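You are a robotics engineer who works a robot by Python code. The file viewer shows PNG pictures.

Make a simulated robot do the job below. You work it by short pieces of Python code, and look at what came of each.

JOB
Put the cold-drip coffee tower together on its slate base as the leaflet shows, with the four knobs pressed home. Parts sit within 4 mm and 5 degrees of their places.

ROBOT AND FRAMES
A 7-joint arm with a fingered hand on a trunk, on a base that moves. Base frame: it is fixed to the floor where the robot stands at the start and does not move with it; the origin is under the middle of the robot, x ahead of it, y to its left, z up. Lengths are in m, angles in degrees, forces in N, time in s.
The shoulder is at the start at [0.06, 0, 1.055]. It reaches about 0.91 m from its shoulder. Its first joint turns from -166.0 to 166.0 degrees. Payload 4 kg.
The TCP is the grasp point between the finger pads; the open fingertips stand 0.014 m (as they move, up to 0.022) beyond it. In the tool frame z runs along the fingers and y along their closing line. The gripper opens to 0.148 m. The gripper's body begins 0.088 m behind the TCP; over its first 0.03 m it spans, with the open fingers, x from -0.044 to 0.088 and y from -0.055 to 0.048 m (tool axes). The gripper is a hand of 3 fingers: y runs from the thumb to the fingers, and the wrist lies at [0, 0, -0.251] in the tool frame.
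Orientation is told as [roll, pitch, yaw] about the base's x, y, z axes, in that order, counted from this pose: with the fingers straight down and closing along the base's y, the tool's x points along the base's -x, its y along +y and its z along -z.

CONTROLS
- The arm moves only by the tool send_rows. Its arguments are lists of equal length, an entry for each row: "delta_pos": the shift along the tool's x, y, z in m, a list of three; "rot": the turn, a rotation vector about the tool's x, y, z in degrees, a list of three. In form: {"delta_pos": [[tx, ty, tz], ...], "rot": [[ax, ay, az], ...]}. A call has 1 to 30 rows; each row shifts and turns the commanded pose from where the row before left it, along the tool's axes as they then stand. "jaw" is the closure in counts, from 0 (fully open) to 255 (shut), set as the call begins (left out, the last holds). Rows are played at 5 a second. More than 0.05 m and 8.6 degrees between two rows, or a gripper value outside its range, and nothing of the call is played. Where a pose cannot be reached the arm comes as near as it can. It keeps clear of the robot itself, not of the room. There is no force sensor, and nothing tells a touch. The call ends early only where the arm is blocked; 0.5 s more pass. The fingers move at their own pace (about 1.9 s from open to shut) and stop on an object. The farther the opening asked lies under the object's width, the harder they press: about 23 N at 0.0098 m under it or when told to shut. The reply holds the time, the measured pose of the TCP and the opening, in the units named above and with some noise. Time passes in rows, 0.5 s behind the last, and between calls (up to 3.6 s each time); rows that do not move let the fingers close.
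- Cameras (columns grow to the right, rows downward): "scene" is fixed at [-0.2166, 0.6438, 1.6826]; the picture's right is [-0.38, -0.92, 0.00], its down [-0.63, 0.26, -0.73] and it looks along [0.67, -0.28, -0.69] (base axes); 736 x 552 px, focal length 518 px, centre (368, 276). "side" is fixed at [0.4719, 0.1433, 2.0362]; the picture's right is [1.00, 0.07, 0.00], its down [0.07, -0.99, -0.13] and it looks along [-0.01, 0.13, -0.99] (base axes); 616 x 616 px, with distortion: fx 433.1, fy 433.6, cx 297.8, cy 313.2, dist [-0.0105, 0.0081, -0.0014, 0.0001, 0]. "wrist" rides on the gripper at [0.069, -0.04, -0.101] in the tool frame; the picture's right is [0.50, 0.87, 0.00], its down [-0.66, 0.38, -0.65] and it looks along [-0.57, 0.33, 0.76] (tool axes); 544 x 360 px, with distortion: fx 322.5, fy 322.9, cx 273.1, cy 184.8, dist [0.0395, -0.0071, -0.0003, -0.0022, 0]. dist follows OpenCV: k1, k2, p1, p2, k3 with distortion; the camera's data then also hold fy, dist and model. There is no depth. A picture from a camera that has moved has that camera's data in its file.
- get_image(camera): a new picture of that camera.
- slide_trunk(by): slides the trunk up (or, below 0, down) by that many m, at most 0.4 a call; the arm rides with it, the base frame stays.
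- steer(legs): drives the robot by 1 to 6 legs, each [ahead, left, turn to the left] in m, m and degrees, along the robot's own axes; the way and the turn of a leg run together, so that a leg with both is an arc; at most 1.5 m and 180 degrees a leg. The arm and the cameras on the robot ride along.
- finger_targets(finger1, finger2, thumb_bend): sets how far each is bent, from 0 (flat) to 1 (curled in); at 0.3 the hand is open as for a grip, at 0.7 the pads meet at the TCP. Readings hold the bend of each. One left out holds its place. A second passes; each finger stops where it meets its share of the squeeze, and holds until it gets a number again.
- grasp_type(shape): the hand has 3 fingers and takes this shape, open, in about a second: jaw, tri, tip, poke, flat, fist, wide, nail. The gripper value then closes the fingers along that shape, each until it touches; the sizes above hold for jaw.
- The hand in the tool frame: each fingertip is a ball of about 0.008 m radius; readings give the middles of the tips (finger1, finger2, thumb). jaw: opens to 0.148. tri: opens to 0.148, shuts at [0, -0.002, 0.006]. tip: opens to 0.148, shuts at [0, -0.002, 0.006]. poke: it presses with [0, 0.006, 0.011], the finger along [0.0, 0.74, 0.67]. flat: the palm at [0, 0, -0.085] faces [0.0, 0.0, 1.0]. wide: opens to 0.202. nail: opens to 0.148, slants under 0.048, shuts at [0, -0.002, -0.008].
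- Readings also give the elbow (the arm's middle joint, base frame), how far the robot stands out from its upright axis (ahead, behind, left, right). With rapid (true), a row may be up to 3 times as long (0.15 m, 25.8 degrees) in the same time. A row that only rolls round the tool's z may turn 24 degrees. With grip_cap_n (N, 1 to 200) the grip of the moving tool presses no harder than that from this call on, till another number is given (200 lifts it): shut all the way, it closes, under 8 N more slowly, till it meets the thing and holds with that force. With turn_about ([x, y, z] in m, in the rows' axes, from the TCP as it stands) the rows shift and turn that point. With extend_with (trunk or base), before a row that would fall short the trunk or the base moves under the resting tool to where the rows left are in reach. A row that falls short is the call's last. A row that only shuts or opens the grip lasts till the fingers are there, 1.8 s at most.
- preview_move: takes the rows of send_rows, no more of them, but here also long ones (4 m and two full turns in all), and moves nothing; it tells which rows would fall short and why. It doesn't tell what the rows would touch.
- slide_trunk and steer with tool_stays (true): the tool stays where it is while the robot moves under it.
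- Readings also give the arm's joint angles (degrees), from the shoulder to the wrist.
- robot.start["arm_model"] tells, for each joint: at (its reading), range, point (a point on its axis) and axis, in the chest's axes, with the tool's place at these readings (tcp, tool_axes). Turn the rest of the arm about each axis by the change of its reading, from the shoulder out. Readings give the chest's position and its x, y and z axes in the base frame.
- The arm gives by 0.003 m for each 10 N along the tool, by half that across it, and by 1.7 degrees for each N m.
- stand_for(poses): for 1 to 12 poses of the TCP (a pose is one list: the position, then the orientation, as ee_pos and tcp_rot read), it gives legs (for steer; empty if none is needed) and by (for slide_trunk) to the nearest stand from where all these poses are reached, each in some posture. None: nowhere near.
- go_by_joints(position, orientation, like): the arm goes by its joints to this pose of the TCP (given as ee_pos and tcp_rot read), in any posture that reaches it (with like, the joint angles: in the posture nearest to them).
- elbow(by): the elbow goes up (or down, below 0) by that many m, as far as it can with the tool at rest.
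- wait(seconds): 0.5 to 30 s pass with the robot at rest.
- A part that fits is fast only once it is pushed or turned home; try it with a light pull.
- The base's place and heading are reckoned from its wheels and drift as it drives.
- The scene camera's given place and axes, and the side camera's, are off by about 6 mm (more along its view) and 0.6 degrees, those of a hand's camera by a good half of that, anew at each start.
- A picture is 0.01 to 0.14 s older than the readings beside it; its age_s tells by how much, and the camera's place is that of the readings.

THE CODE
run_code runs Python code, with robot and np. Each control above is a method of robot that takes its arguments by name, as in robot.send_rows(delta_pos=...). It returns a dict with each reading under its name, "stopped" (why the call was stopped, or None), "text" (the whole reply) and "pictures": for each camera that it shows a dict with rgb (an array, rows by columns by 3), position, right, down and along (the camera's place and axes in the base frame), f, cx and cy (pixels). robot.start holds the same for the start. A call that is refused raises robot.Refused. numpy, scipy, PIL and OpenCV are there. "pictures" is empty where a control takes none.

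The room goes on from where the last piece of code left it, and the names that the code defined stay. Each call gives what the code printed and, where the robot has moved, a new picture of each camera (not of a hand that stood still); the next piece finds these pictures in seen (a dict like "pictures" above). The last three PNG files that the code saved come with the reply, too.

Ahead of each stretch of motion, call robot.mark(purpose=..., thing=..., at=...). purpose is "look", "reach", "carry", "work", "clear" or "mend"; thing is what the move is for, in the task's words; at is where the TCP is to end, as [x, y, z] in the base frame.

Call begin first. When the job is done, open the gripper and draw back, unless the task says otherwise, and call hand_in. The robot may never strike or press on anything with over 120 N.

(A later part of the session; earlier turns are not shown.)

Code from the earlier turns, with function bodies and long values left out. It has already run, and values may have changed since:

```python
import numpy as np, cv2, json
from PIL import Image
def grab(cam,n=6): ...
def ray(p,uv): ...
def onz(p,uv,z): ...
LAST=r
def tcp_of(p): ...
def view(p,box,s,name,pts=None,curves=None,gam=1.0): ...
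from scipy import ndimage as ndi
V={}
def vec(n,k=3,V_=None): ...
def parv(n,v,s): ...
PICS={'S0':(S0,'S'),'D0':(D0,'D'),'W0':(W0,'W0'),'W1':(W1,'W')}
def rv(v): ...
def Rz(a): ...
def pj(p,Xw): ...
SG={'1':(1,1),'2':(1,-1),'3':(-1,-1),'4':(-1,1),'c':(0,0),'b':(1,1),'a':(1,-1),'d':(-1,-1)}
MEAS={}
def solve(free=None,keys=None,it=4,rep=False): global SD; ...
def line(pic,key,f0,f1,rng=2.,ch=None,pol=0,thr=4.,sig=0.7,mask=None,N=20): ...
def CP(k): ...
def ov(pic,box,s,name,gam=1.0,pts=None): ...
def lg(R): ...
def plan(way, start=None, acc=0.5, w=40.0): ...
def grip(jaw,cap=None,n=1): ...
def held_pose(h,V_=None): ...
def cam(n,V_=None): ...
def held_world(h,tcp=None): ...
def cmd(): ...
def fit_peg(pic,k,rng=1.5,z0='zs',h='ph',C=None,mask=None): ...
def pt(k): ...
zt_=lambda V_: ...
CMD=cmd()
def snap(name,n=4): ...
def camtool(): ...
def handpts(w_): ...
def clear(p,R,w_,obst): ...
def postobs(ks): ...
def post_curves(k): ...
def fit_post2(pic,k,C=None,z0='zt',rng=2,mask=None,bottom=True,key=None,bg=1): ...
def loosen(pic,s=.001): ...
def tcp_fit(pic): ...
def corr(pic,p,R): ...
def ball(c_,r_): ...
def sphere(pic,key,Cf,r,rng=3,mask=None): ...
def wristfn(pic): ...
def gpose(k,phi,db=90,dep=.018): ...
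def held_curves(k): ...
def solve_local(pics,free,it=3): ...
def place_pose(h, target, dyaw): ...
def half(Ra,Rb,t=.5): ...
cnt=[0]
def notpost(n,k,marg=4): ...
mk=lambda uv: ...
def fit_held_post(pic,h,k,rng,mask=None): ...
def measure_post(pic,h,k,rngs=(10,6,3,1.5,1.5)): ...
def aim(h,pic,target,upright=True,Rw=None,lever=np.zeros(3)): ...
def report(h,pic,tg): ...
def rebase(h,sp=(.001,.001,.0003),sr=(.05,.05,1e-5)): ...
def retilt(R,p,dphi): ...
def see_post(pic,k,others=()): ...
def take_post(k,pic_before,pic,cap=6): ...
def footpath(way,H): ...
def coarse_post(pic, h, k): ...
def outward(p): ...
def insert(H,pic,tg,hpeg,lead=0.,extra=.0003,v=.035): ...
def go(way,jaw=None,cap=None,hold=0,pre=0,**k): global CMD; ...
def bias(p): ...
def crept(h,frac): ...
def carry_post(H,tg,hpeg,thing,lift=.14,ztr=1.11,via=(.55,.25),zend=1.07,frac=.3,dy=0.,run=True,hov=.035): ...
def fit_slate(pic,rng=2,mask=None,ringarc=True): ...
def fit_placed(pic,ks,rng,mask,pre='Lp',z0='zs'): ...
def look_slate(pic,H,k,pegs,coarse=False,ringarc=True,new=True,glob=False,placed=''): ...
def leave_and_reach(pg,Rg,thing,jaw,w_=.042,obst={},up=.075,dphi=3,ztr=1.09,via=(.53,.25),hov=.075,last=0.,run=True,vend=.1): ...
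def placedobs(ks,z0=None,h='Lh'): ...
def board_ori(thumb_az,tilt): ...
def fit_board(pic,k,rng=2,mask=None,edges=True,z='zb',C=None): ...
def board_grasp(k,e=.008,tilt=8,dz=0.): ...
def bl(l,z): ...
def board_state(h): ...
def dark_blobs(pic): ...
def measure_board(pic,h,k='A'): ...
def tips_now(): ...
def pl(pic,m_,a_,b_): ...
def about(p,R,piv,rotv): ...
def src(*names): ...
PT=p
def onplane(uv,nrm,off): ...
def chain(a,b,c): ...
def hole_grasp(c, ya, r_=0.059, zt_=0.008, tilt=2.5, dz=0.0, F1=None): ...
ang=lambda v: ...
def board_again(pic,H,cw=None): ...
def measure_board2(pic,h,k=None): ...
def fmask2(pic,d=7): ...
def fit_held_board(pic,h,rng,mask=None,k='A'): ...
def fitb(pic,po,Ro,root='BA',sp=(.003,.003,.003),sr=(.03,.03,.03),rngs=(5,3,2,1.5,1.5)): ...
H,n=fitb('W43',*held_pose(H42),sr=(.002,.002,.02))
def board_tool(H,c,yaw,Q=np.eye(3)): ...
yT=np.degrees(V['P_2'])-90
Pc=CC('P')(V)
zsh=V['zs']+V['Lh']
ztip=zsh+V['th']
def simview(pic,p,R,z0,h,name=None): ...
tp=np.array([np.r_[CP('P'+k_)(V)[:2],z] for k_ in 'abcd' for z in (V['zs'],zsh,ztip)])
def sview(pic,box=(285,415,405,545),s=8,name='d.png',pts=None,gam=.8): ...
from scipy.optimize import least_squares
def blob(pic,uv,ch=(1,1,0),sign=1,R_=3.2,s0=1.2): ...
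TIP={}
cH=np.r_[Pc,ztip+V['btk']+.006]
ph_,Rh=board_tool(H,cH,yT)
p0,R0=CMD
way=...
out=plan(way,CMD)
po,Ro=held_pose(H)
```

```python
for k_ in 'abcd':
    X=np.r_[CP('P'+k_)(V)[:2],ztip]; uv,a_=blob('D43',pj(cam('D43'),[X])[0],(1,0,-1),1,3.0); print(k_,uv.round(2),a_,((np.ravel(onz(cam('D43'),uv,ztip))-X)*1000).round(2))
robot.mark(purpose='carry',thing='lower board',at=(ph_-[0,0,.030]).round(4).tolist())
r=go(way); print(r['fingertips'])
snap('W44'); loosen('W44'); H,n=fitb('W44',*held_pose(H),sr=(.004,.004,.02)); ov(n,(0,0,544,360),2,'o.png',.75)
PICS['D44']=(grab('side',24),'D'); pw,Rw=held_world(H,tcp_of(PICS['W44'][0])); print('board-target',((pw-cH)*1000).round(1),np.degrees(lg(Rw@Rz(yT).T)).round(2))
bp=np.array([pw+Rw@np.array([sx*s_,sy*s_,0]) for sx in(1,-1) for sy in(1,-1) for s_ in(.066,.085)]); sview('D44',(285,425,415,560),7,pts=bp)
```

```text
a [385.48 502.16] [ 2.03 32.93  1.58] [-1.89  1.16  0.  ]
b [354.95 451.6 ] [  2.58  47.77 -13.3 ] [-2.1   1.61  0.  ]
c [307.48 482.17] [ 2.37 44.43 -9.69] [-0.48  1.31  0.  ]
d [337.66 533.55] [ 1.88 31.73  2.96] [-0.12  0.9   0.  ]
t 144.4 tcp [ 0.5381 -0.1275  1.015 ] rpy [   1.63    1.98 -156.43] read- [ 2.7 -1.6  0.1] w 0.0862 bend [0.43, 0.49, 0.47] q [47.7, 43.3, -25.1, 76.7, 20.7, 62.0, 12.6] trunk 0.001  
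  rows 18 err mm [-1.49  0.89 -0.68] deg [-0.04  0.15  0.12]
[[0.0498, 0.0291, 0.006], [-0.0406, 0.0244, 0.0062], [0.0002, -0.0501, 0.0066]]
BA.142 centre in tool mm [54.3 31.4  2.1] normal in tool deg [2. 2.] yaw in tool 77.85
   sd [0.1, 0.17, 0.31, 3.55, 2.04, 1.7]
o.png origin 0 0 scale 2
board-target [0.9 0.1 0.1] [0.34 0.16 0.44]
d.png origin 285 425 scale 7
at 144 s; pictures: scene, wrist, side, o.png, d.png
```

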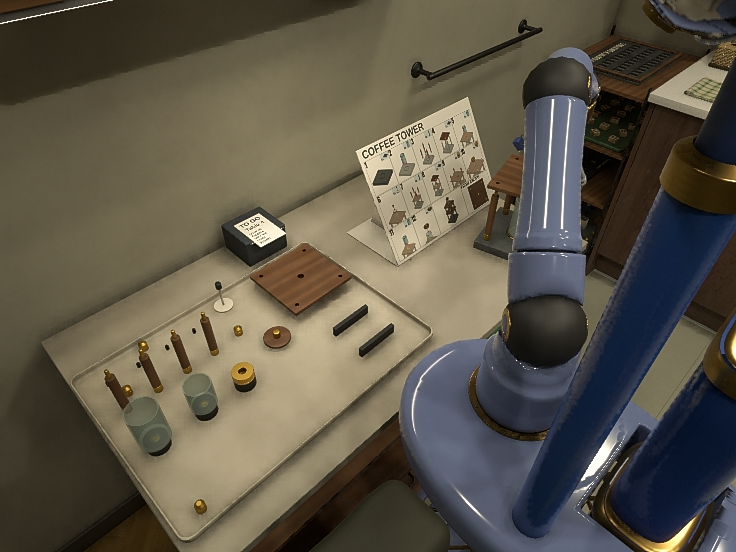

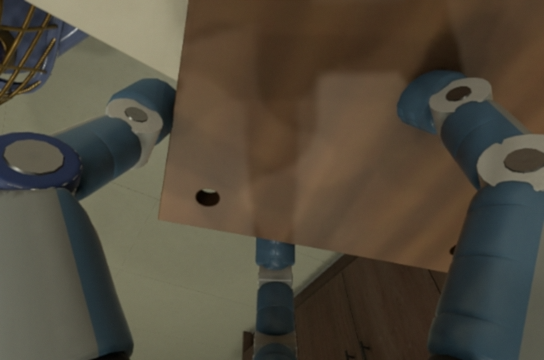

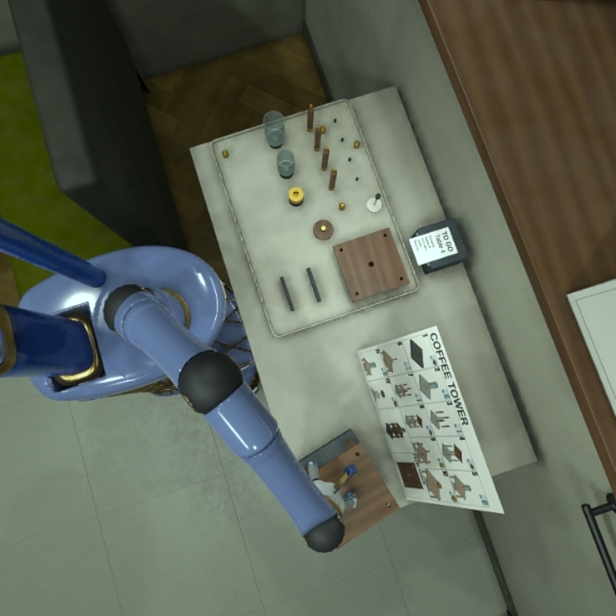

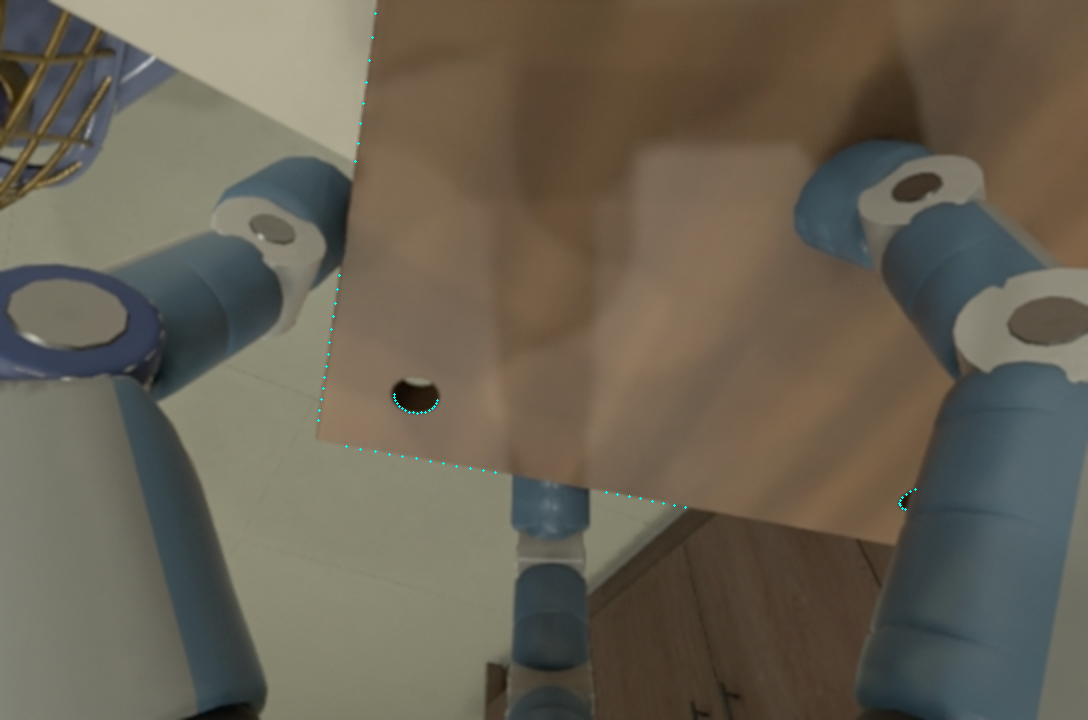

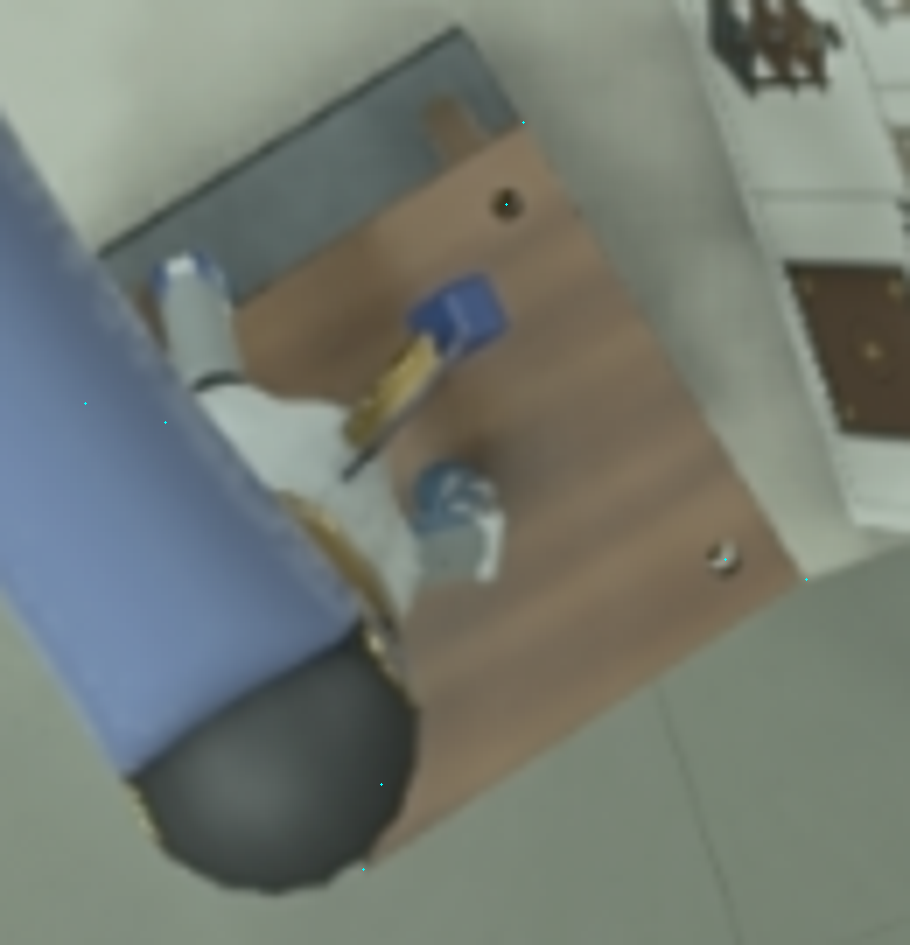

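```python
def world_board(name,pw,Rw,pics,sz=.0007,st_=.004,rngs=(1.5,1.2,1.2),holes='1234'):
    # pose of a board in the world from the fixed cameras
    cnt[0]+=1; k='wb%d_'%cnt[0]; parv(k,np.zeros(6),[.003,.003,sz,st_,st_,.03])
    X=lambda l:(lambda V_:(pw+vec(k,3,V_)+(rv(np.array([V_[k+'3'],V_[k+'4'],V_[k+'5']]))@Rw@np.array(l,float)))[None])
    for rr in rngs:
        for pic in pics:
            im=ndi.gaussian_filter(PICS[pic][0]['rgb'].astype(float),(.7,.7,0)); brown=(im[...,0]>im[...,1]*1.12)&(im[...,0]>im[...,2]*1.25); cp=cam(pic)
            for a_,b_ in ('12','23','34','41'):
                A_,B_=np.r_[np.array(SG[a_])*V['bs'],0],np.r_[np.array(SG[b_])*V['bs'],0]; mid=X((A_+B_)/2)(V)[0]; out=mid-X([0,0,0])(V)[0]; out/=np.linalg.norm(out); facing=(cp['position']-mid)@out>0
                dz=np.array([0,0,-V['btk'] if facing else 0]); nrm=pj(cp,[mid+out*.01])[0]-pj(cp,[mid])[0]; e_=pj(cp,X(B_)(V))[0]-pj(cp,X(A_)(V))[0]; e_/=np.linalg.norm(e_); nrm=nrm-e_*(nrm@e_); nrm/=np.linalg.norm(nrm)
                def mk(uv,nrm=nrm):
                    g=lambda q:(np.clip(q[:,1].round().astype(int),0,im.shape[0]-1),np.clip(q[:,0].round().astype(int),0,im.shape[1]-1))
                    o_=im[g(uv+nrm*3)]; return brown[g(uv-nrm*3)]&~brown[g(uv+nrm*3)]&(o_[:,2]<o_[:,1]*1.08)
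                line(pic,'wb'+a_,X(A_+dz),X(B_+dz),rr,ch=None,thr=3,mask=mk,N=40,sig=.4)
        solve(free=[k],keys=[q for q in MEAS if q[0] in pics and q[2].startswith('wb')],it=3)
    x=vec(k,6); print('fixed cams - hand: mm',(x[:3]*1000).round(2),'deg',np.degrees(x[3:]).round(2),'sd',[round(float(SD[k+str(i)])*1000,2) for i in range(6)])
    return pw+x[:3],rv(x[3:])@Rw
PICS['S44']=(grab('scene',24),'S')
pwD,RwD=world_board('A',pw,Rw,['D44']); print('board-target',((pwD-cH)*1000).round(1),np.degrees(lg(RwD@Rz(yT).T)).round(2))
hb=pwD+RwD@np.array([-.066,.066,0]); uv,a_=blob('D44',pj(cam('D44'),[hb])[0],(1,0,0),-1,3.2); print('hole b blob',((np.ravel(onz(cam('D44'),uv,hb[2]-.002))-hb)*1000).round(2))
sview('D44',(285,425,415,560),7)
sview('S44',(465,140,545,265),8,'s.png',pts=np.r_[bp,tp])
```

```text
fixed cams - hand: mm [ 0.87 -0.81 -0.72] deg [0.24 0.28 0.03] sd [0.21, 0.22, 0.66, 3.66, 3.71, 2.47]
board-target [ 1.8 -0.7 -0.6] [0.57 0.44 0.47]
hole b blob [ 0.03 -0.21 -2.  ]
d.png origin 285 425 scale 7
s.png origin 465 140 scale 8
at 144 s; pictures: d.png, s.png
```

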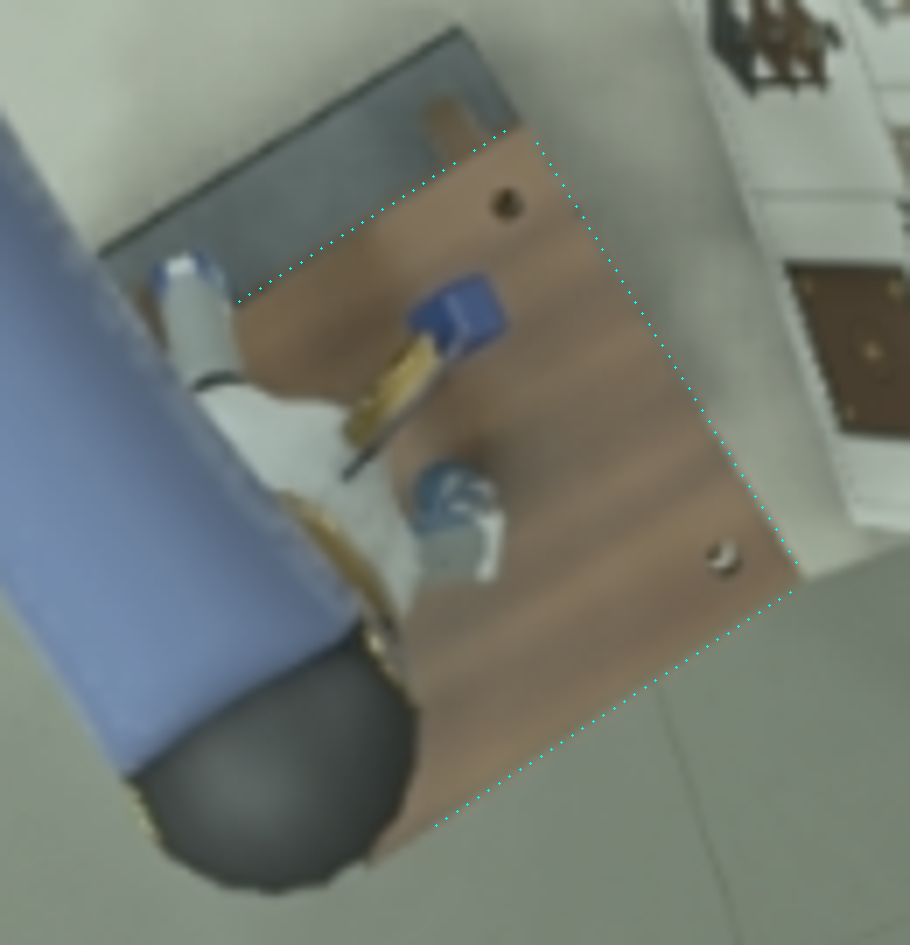

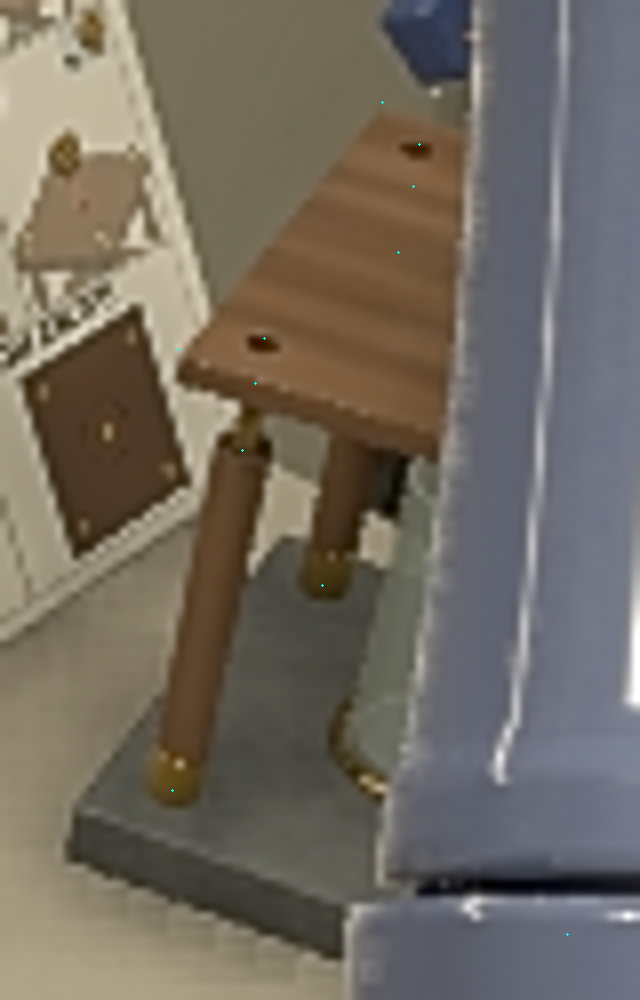

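```python
def shift_cmd(piv,dp,drot):
    p,R=about(CMD[0],CMD[1],piv,np.radians(drot)); return p+dp,R
pa,Ra=shift_cmd(pw,np.array([-.0017,.0001,-.0035]),[-.4,-.25,-.45])
r=go([(pa,Ra,0,.02)])
def board_check(i,H,c_t,root='BA',k='A'):
    snap('W%d'%i); loosen('W%d'%i); H,n=fitb('W%d'%i,*held_pose(H),root=root,sr=(.004,.004,.02)); ov(n,(0,0,544,360),2,'o.png',.75)
    pw,Rw=held_world(H,tcp_of(PICS['W%d'%i][0])); print('hand: board-target',((pw-c_t)*1000).round(1),np.degrees(lg(Rw@Rz(yT).T)).round(2))
    PICS['D%d'%i]=(grab('side',24),'D'); PICS['S%d'%i]=(grab('scene',16),'S'); pwD,RwD=world_board(k,pw,Rw,['D%d'%i]); print('side: board-target',((pwD-c_t)*1000).round(1),np.degrees(lg(RwD@Rz(yT).T)).round(2))
    return H,pw,Rw,pwD,RwD
H,pw,Rw,pwD,RwD=board_check(45,H,np.r_[Pc,ztip+V['btk']])
sview('D45',(335,435,405,520),11); sview('S45',(475,140,545,225),11,'s.png')
```

```text
t 145.1 tcp [ 0.5374 -0.1275  1.0102] rpy [   1.83    2.21 -157.05] read- [ 0.4 -0.5  1.9] w 0.0862 bend [0.43, 0.49, 0.47] q [47.6, 43.0, -25.1, 78.0, 20.9, 60.7, 12.7] trunk 0.001  
  rows 2 err mm [-0.54  0.32 -1.68] deg [ 0.27  0.12 -0.06]
BA.144 centre in tool mm [54.5 31.5  1.8] normal in tool deg [1.83 2.14] yaw in tool 77.93
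   sd [0.1, 0.17, 0.31, 3.55, 2.02, 1.68]
o.png origin 0 0 scale 2
hand: board-target [ 0.3 -0.6  2. ] [ 0.43 -0.22 -0.27]
fixed cams - hand: mm [ 0.22 -0.32 -0.48] deg [0.12 0.23 0.4 ] sd [0.21, 0.22, 0.65, 3.61, 3.71, 2.54]
side: board-target [ 0.5 -0.9  1.5] [0.55 0.01 0.13]
d.png origin 335 435 scale 11
s.png origin 475 140 scale 11
at 145 s; pictures: scene, wrist, side, o.png, d.png, s.png
```

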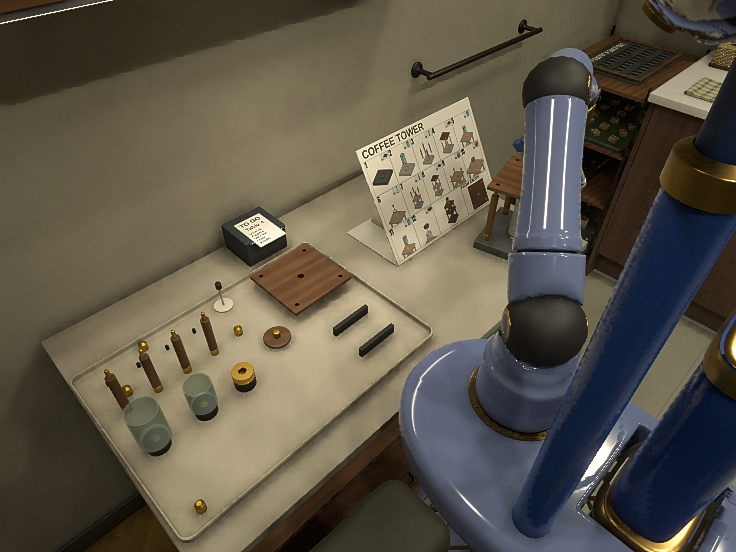

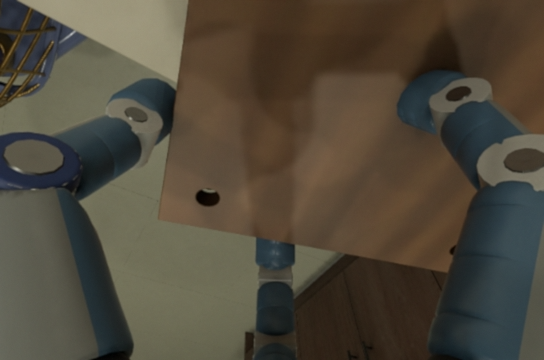

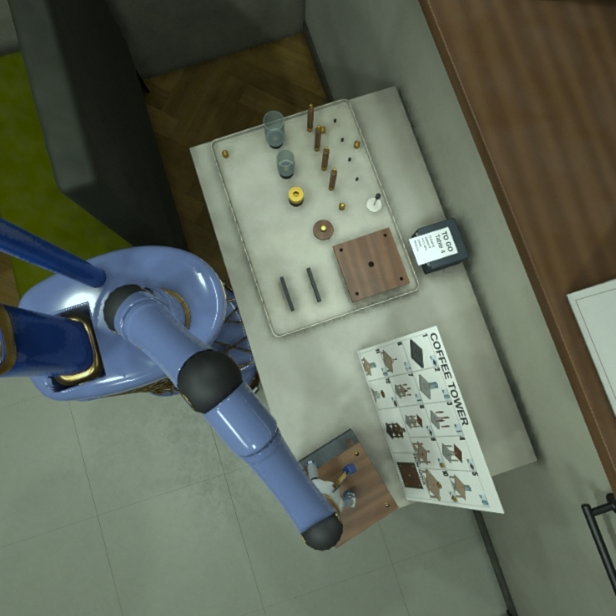

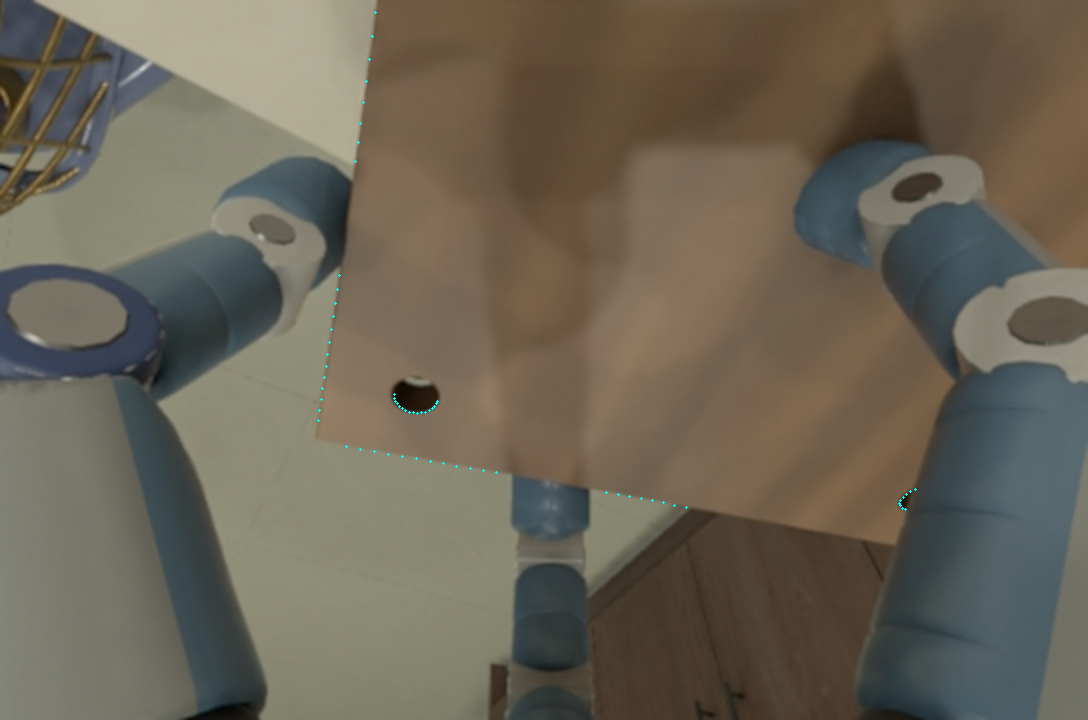

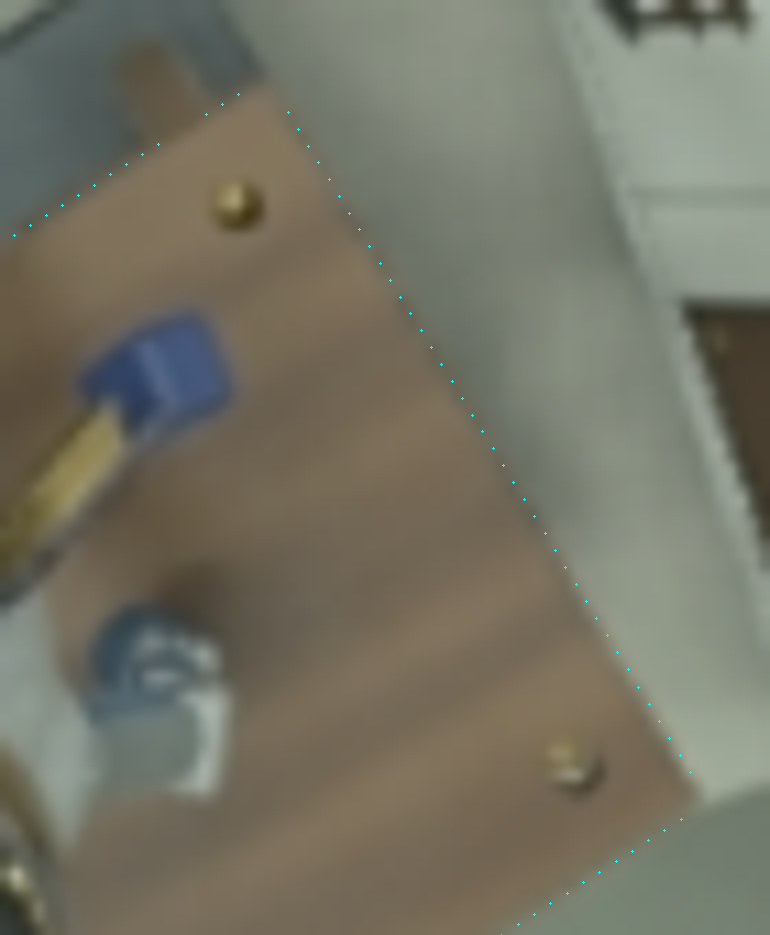

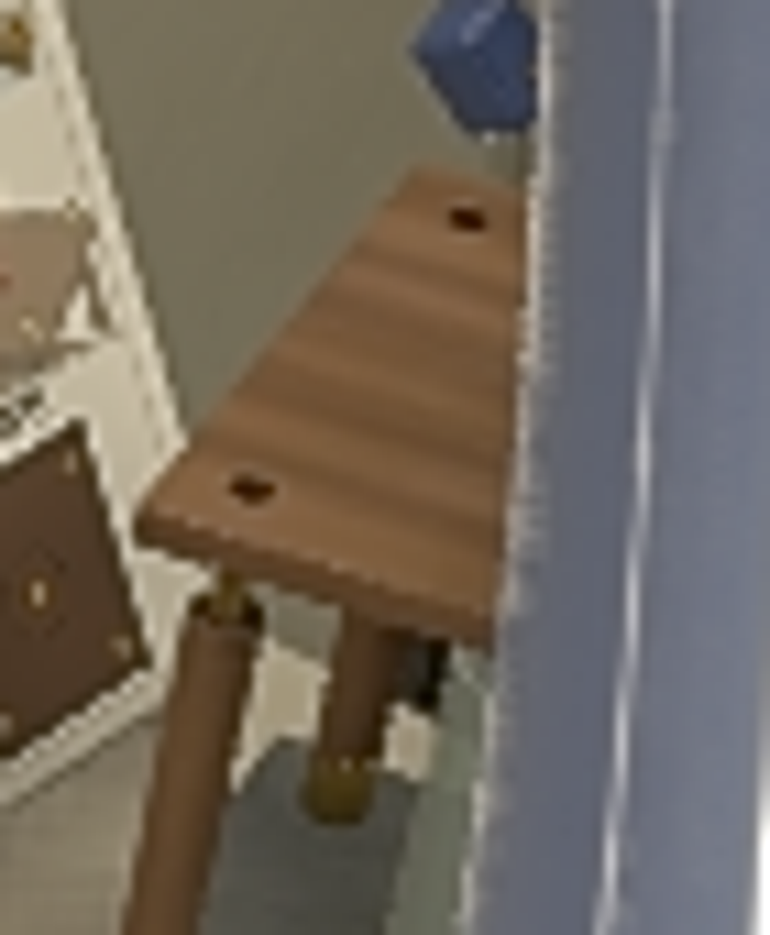

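```python
pa,Ra=shift_cmd(pw,np.array([-.0005,.0004,-.009]),[-.2,0,0])
r=go([(pa+[0,0,.0065],Ra,.001,.02),(pa,Ra,0,.02)])
H,pw,Rw,pwD,RwD=board_check(46,H,np.r_[Pc,zsh+V['btk']])
sview('D46',(335,435,405,520),8)
```

```text
t 146.1 tcp [ 0.5359 -0.1273  1.0018] rpy [   2.46    1.94 -156.88] read- [ 2.3 -0.4 -0.5] w 0.0859 bend [0.43, 0.49, 0.47] q [47.2, 43.3, -25.1, 79.3, 21.0, 58.7, 12.6] trunk 0.001  
  rows 3 err mm [-1.55  0.18 -1.08] deg [-0.22  0.11  0.09]
BA.146 centre in tool mm [54.3 32.   1.4] normal in tool deg [1.58 2.23] yaw in tool 78.14
   sd [0.1, 0.17, 0.32, 3.59, 1.96, 1.67]
o.png origin 0 0 scale 2
hand: board-target [-1.2 -0.7 18.2] [-0.07 -0.43 -0.33]
fixed cams - hand: mm [ 1.04 -0.12 -0.9 ] deg [0.3  0.28 0.54] sd [0.22, 0.23, 0.66, 3.66, 3.76, 2.64]
side: board-target [-0.2 -0.8 17.3] [ 0.24 -0.15  0.21]
d.png origin 335 435 scale 8
at 146 s; pictures: scene, wrist, side, o.png, d.png
```

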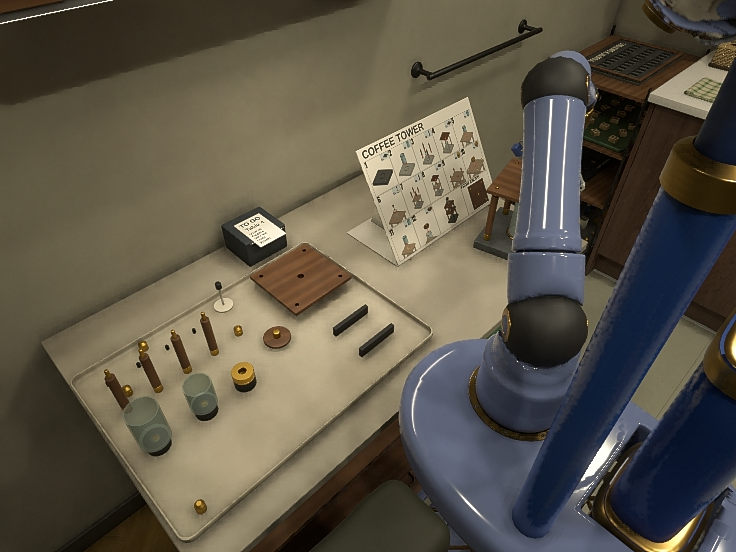

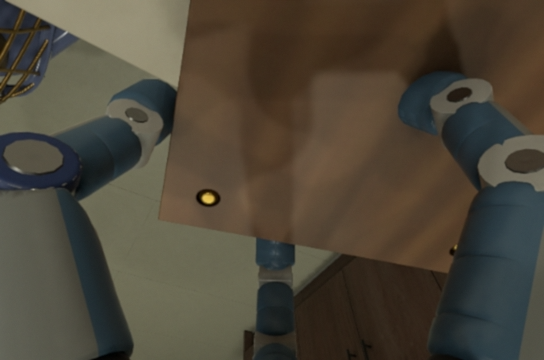

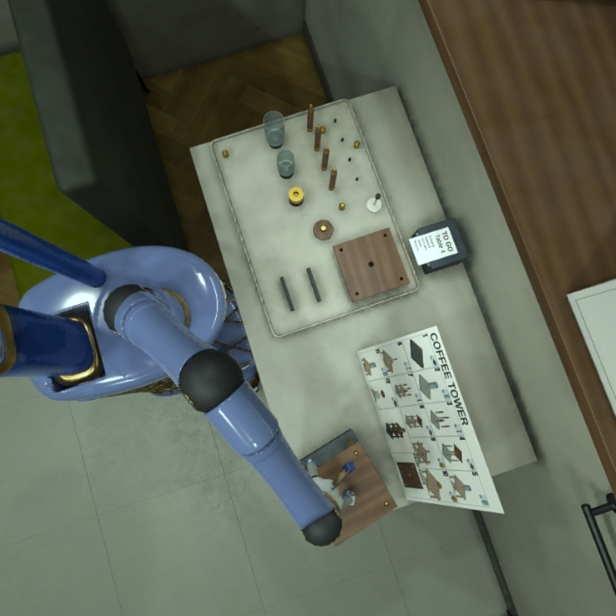

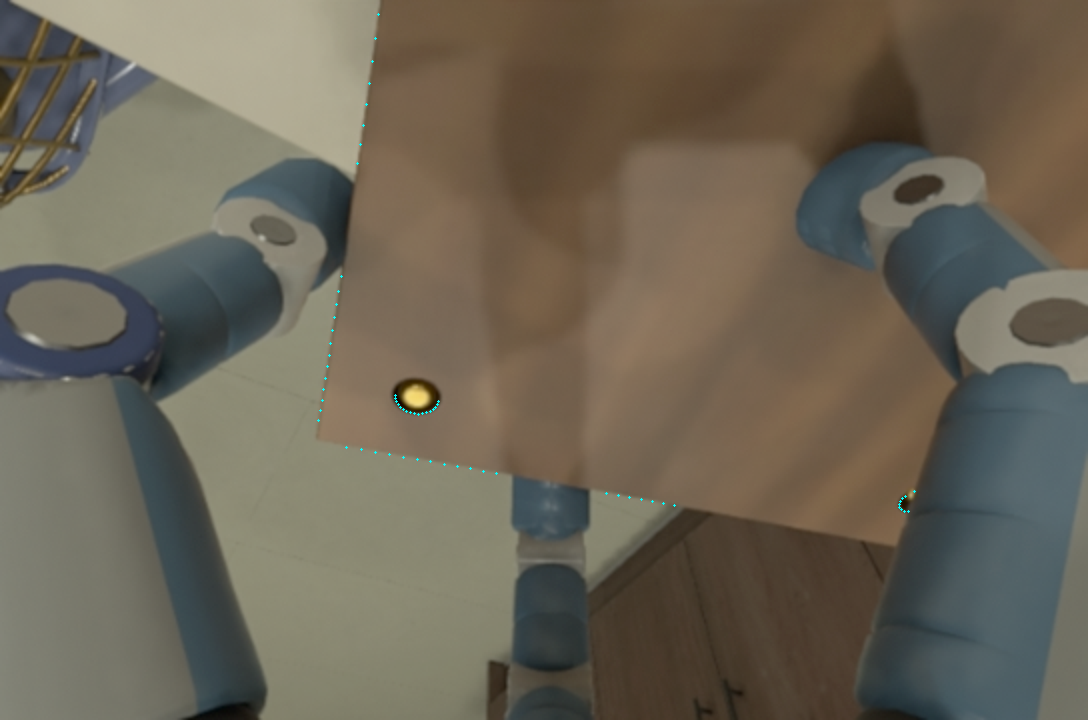

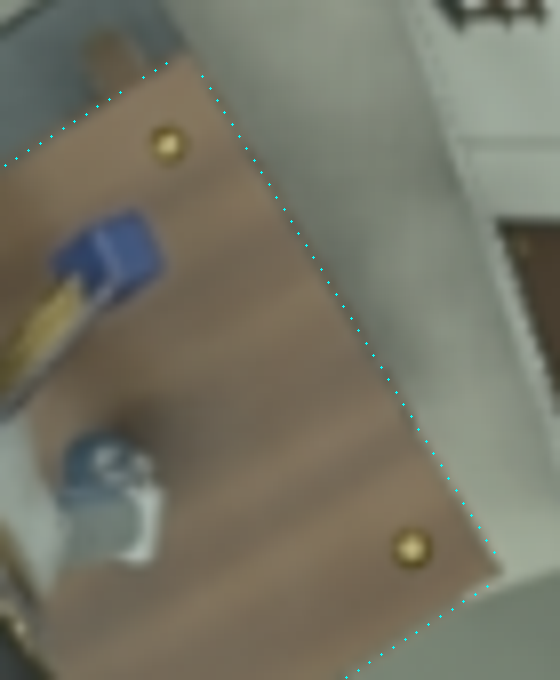

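```python
pa,Ra=shift_cmd(pw,np.array([0.0002,.0002,-.016]),[0,0,0])
r=go([(pa,Ra,0,.025)])
H,pw,Rw,pwD,RwD=board_check(47,H,np.r_[Pc,zsh+V['btk']])
sview('S47',(475,140,545,225),10,'s.png')
```

```text
t 147.1 tcp [ 0.5359 -0.127   0.9873] rpy [   2.48    2.25 -156.89] read- [ 2.  -0.4  0.8] w 0.0852 bend [0.43, 0.49, 0.47] q [47.7, 44.4, -24.6, 80.1, 21.6, 56.9, 12.0] trunk 0.001  
  rows 4 err mm [-1.76  0.27  0.49] deg [-0.12 -0.18  0.08]
BA.148 centre in tool mm [54.  32.2  1.9] normal in tool deg [1.64 2.55] yaw in tool 78.08
   sd [0.1, 0.18, 0.33, 3.77, 2.0, 1.72]
o.png origin 0 0 scale 2
hand: board-target [-1.4 -0.8  3.5] [ 0.3  -0.53 -0.27]
fixed cams - hand: mm [ 1.17 -0.97 -0.71] deg [0.22 0.28 0.04] sd [0.23, 0.23, 0.66, 3.66, 3.76, 2.92]
side: board-target [-0.2 -1.8  2.7] [ 0.52 -0.25 -0.24]
s.png origin 475 140 scale 10
at 147 s; pictures: scene, wrist, side, o.png, s.png
```

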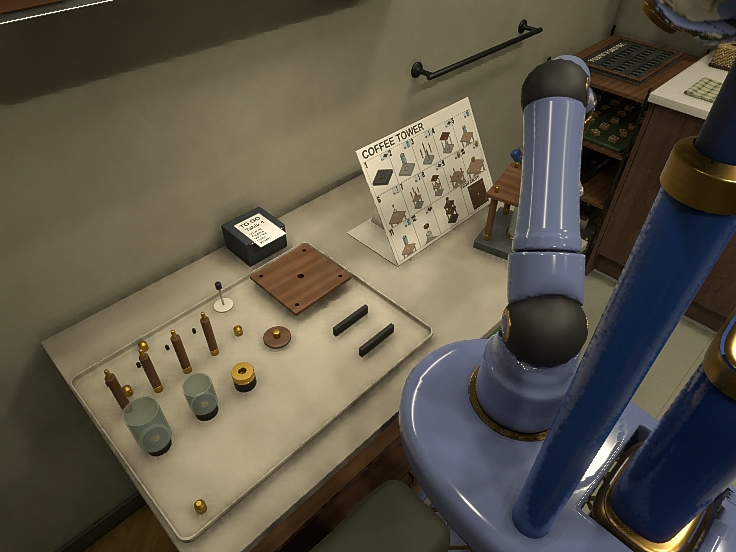

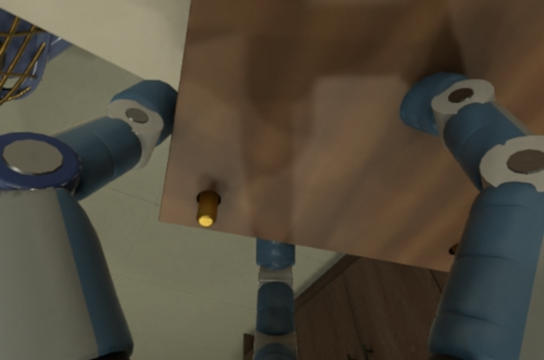

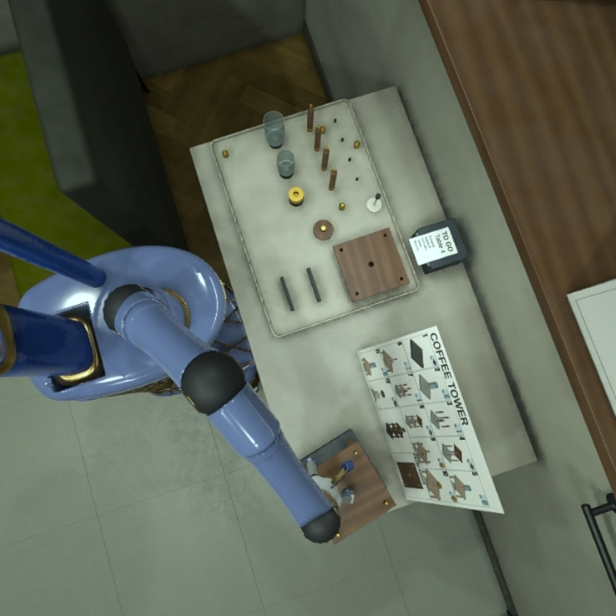

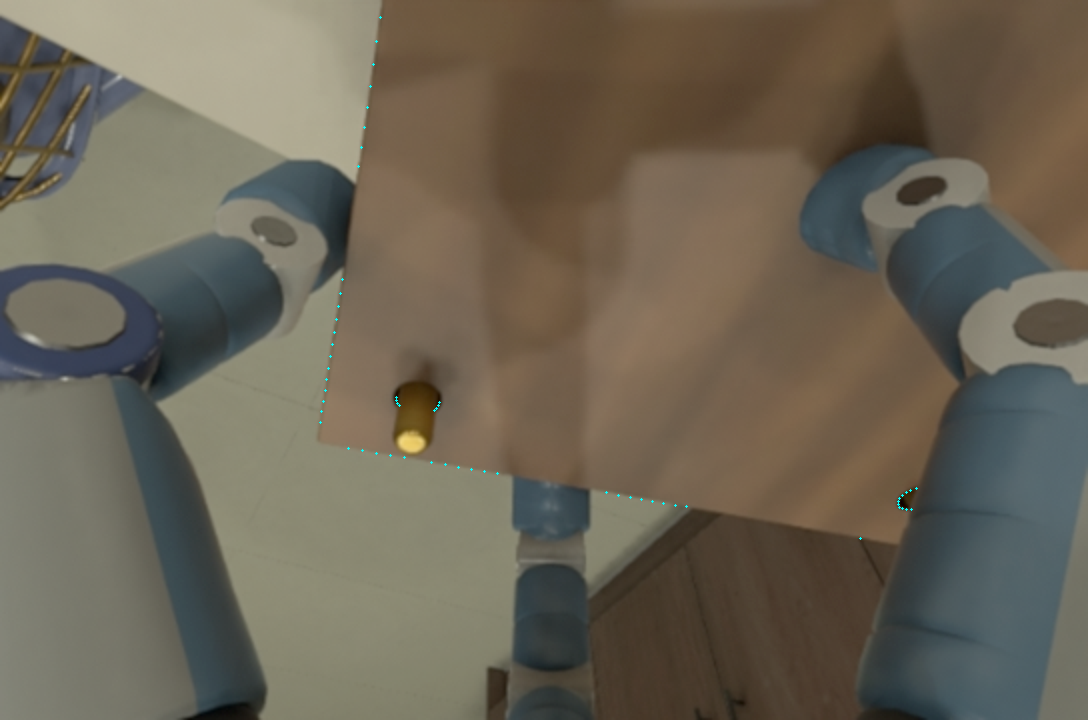

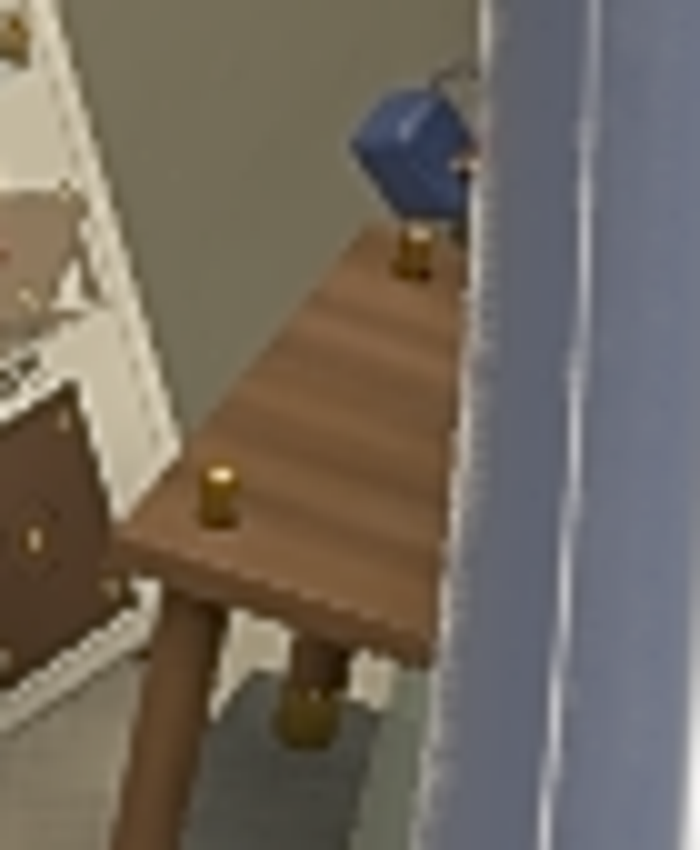

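```python
po,Ro=held_pose(H); d_=Ro.T@ray(PT,np.array([411.5/2-.25,441/2-.25])); c0=Ro.T@(PT['position']-po); t_=((np.array([-.066,-.066])-c0[:2])@d_[:2])/(d_[:2]@d_[:2]); print('pin c top in board',((c0+t_*d_)*1000).round(1))
robot.mark(purpose='clear',thing='lower board',at=(CMD[0]+[0,0,.03]).round(4).tolist())
JW=lambda w_: int(round(255*(1-w_/0.202)))
r=grip(121)
snap('W48'); loosen('W48'); H2,n=fitb('W48',*held_pose(H),sr=(.004,.004,.02)); po,Ro=held_pose(H2); print('tips in board',((np.array(LAST['fingertips'])-po)@Ro*1000).round(1).tolist())
```

```text
pin c top in board [-65.9 -66.   12.4]
t 148.6 tcp [ 0.535  -0.1281  0.9862] rpy [   2.36    2.2  -157.  ] read- [ 1.7 -0.3  0.2] w 0.1122 bend [0.36, 0.42, 0.41] q [47.7, 44.5, -24.5, 80.1, 21.7, 56.8, 11.9] trunk 0.001  
  tips [[0.0621, 0.035, 0.0063], [-0.0525, 0.0298, 0.0065], [-0.0006, -0.06, 0.0061]]
BA.150 centre in tool mm [57.8 37.1  2.8] normal in tool deg [1.62 2.48] yaw in tool 78.36
   sd [0.27, 0.37, 0.46, 3.91, 3.79, 4.83]
tips in board [[-1.1, 4.7, -3.5], [-29.2, -106.5, -7.2], [-106.7, -37.5, -9.2]]
at 149 s; pictures: scene, wrist, side
```

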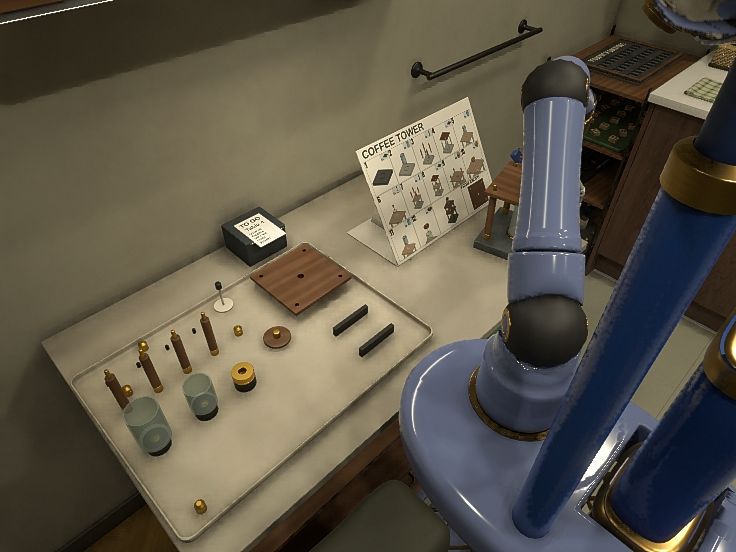

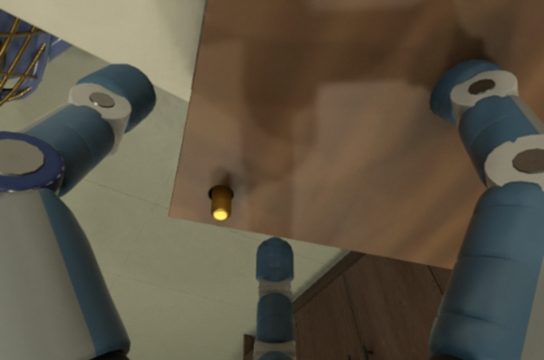

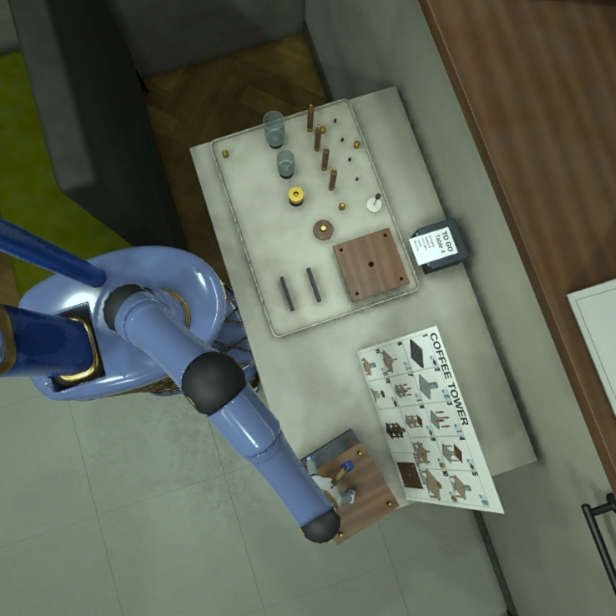

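```python
H2,n=fitb('W48',*held_pose(H2),sr=(.006,.006,.02),rngs=(8,5,3,2,1.5,1.5)); ov(n,(0,0,544,360),2,'o.png',.75)
H2,pw,Rw,pwD,RwD=board_check(49,H2,np.r_[Pc,zsh+V['btk']])
po,Ro=held_pose(H2); print('tips in board',((np.array(LAST['fingertips'])-po)@Ro*1000).round(1).tolist())
f=lambda k,b,s:view(cam(k),b,s,None,None,None,.8)
Image.fromarray(np.hstack([f('D47',(290,420,410,550),6),f('D49',(290,420,410,550),6)])).save('d.png')
Image.fromarray(np.hstack([f('S47',(468,150,530,265),8),f('S49',(468,150,530,265),8)])).save('s.png')
def shiftof(a,b,box):
    A,B=[PICS[k][0]['rgb'][box[1]:box[3],box[0]:box[2]].astype(np.float32).mean(2) for k in(a,b)]
    M=np.eye(2,3,dtype=np.float32); cc,M=cv2.findTransformECC(A,B,M,cv2.MOTION_TRANSLATION,(3,100,1e-6),None,1); return M[:,2].round(2),round(cc,3)
print('slate corner side',shiftof('D47','D49',(335,422,358,437)),'scene',shiftof('S47','S49',(470,242,505,260)))
```

```text
BA.151 centre in tool mm [58.5 35.5  1.8] normal in tool deg [1.57 2.45] yaw in tool 78.3
   sd [0.1, 0.24, 0.45, 5.37, 2.81, 1.9]
o.png origin 0 0 scale 2
BA.152 centre in tool mm [58.5 35.5  1.6] normal in tool deg [1.51 2.42] yaw in tool 78.35
   sd [0.09, 0.22, 0.34, 3.8, 2.53, 1.82]
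o.png origin 0 0 scale 2
hand: board-target [ 3.1 -3.3  2.9] [ 0.33 -0.6  -0.64]
fixed cams - hand: mm [ 4.69  1.17 -0.61] deg [ 0.18  0.29 -0.13] sd [0.2, 0.21, 0.66, 3.63, 3.74, 2.52]
side: board-target [ 7.8 -2.1  2.2] [ 0.5  -0.31 -0.78]
tips in board [[0.5, 3.7, -4.6], [-27.8, -107.4, -8.1], [-105.2, -38.4, -10.1]]
slate corner side (array([-0.11,  0.22], dtype=float32), 0.987) scene (array([-0.02, -0.02], dtype=float32), 0.999)
at 149 s; pictures: o.png, d.png, s.png
```

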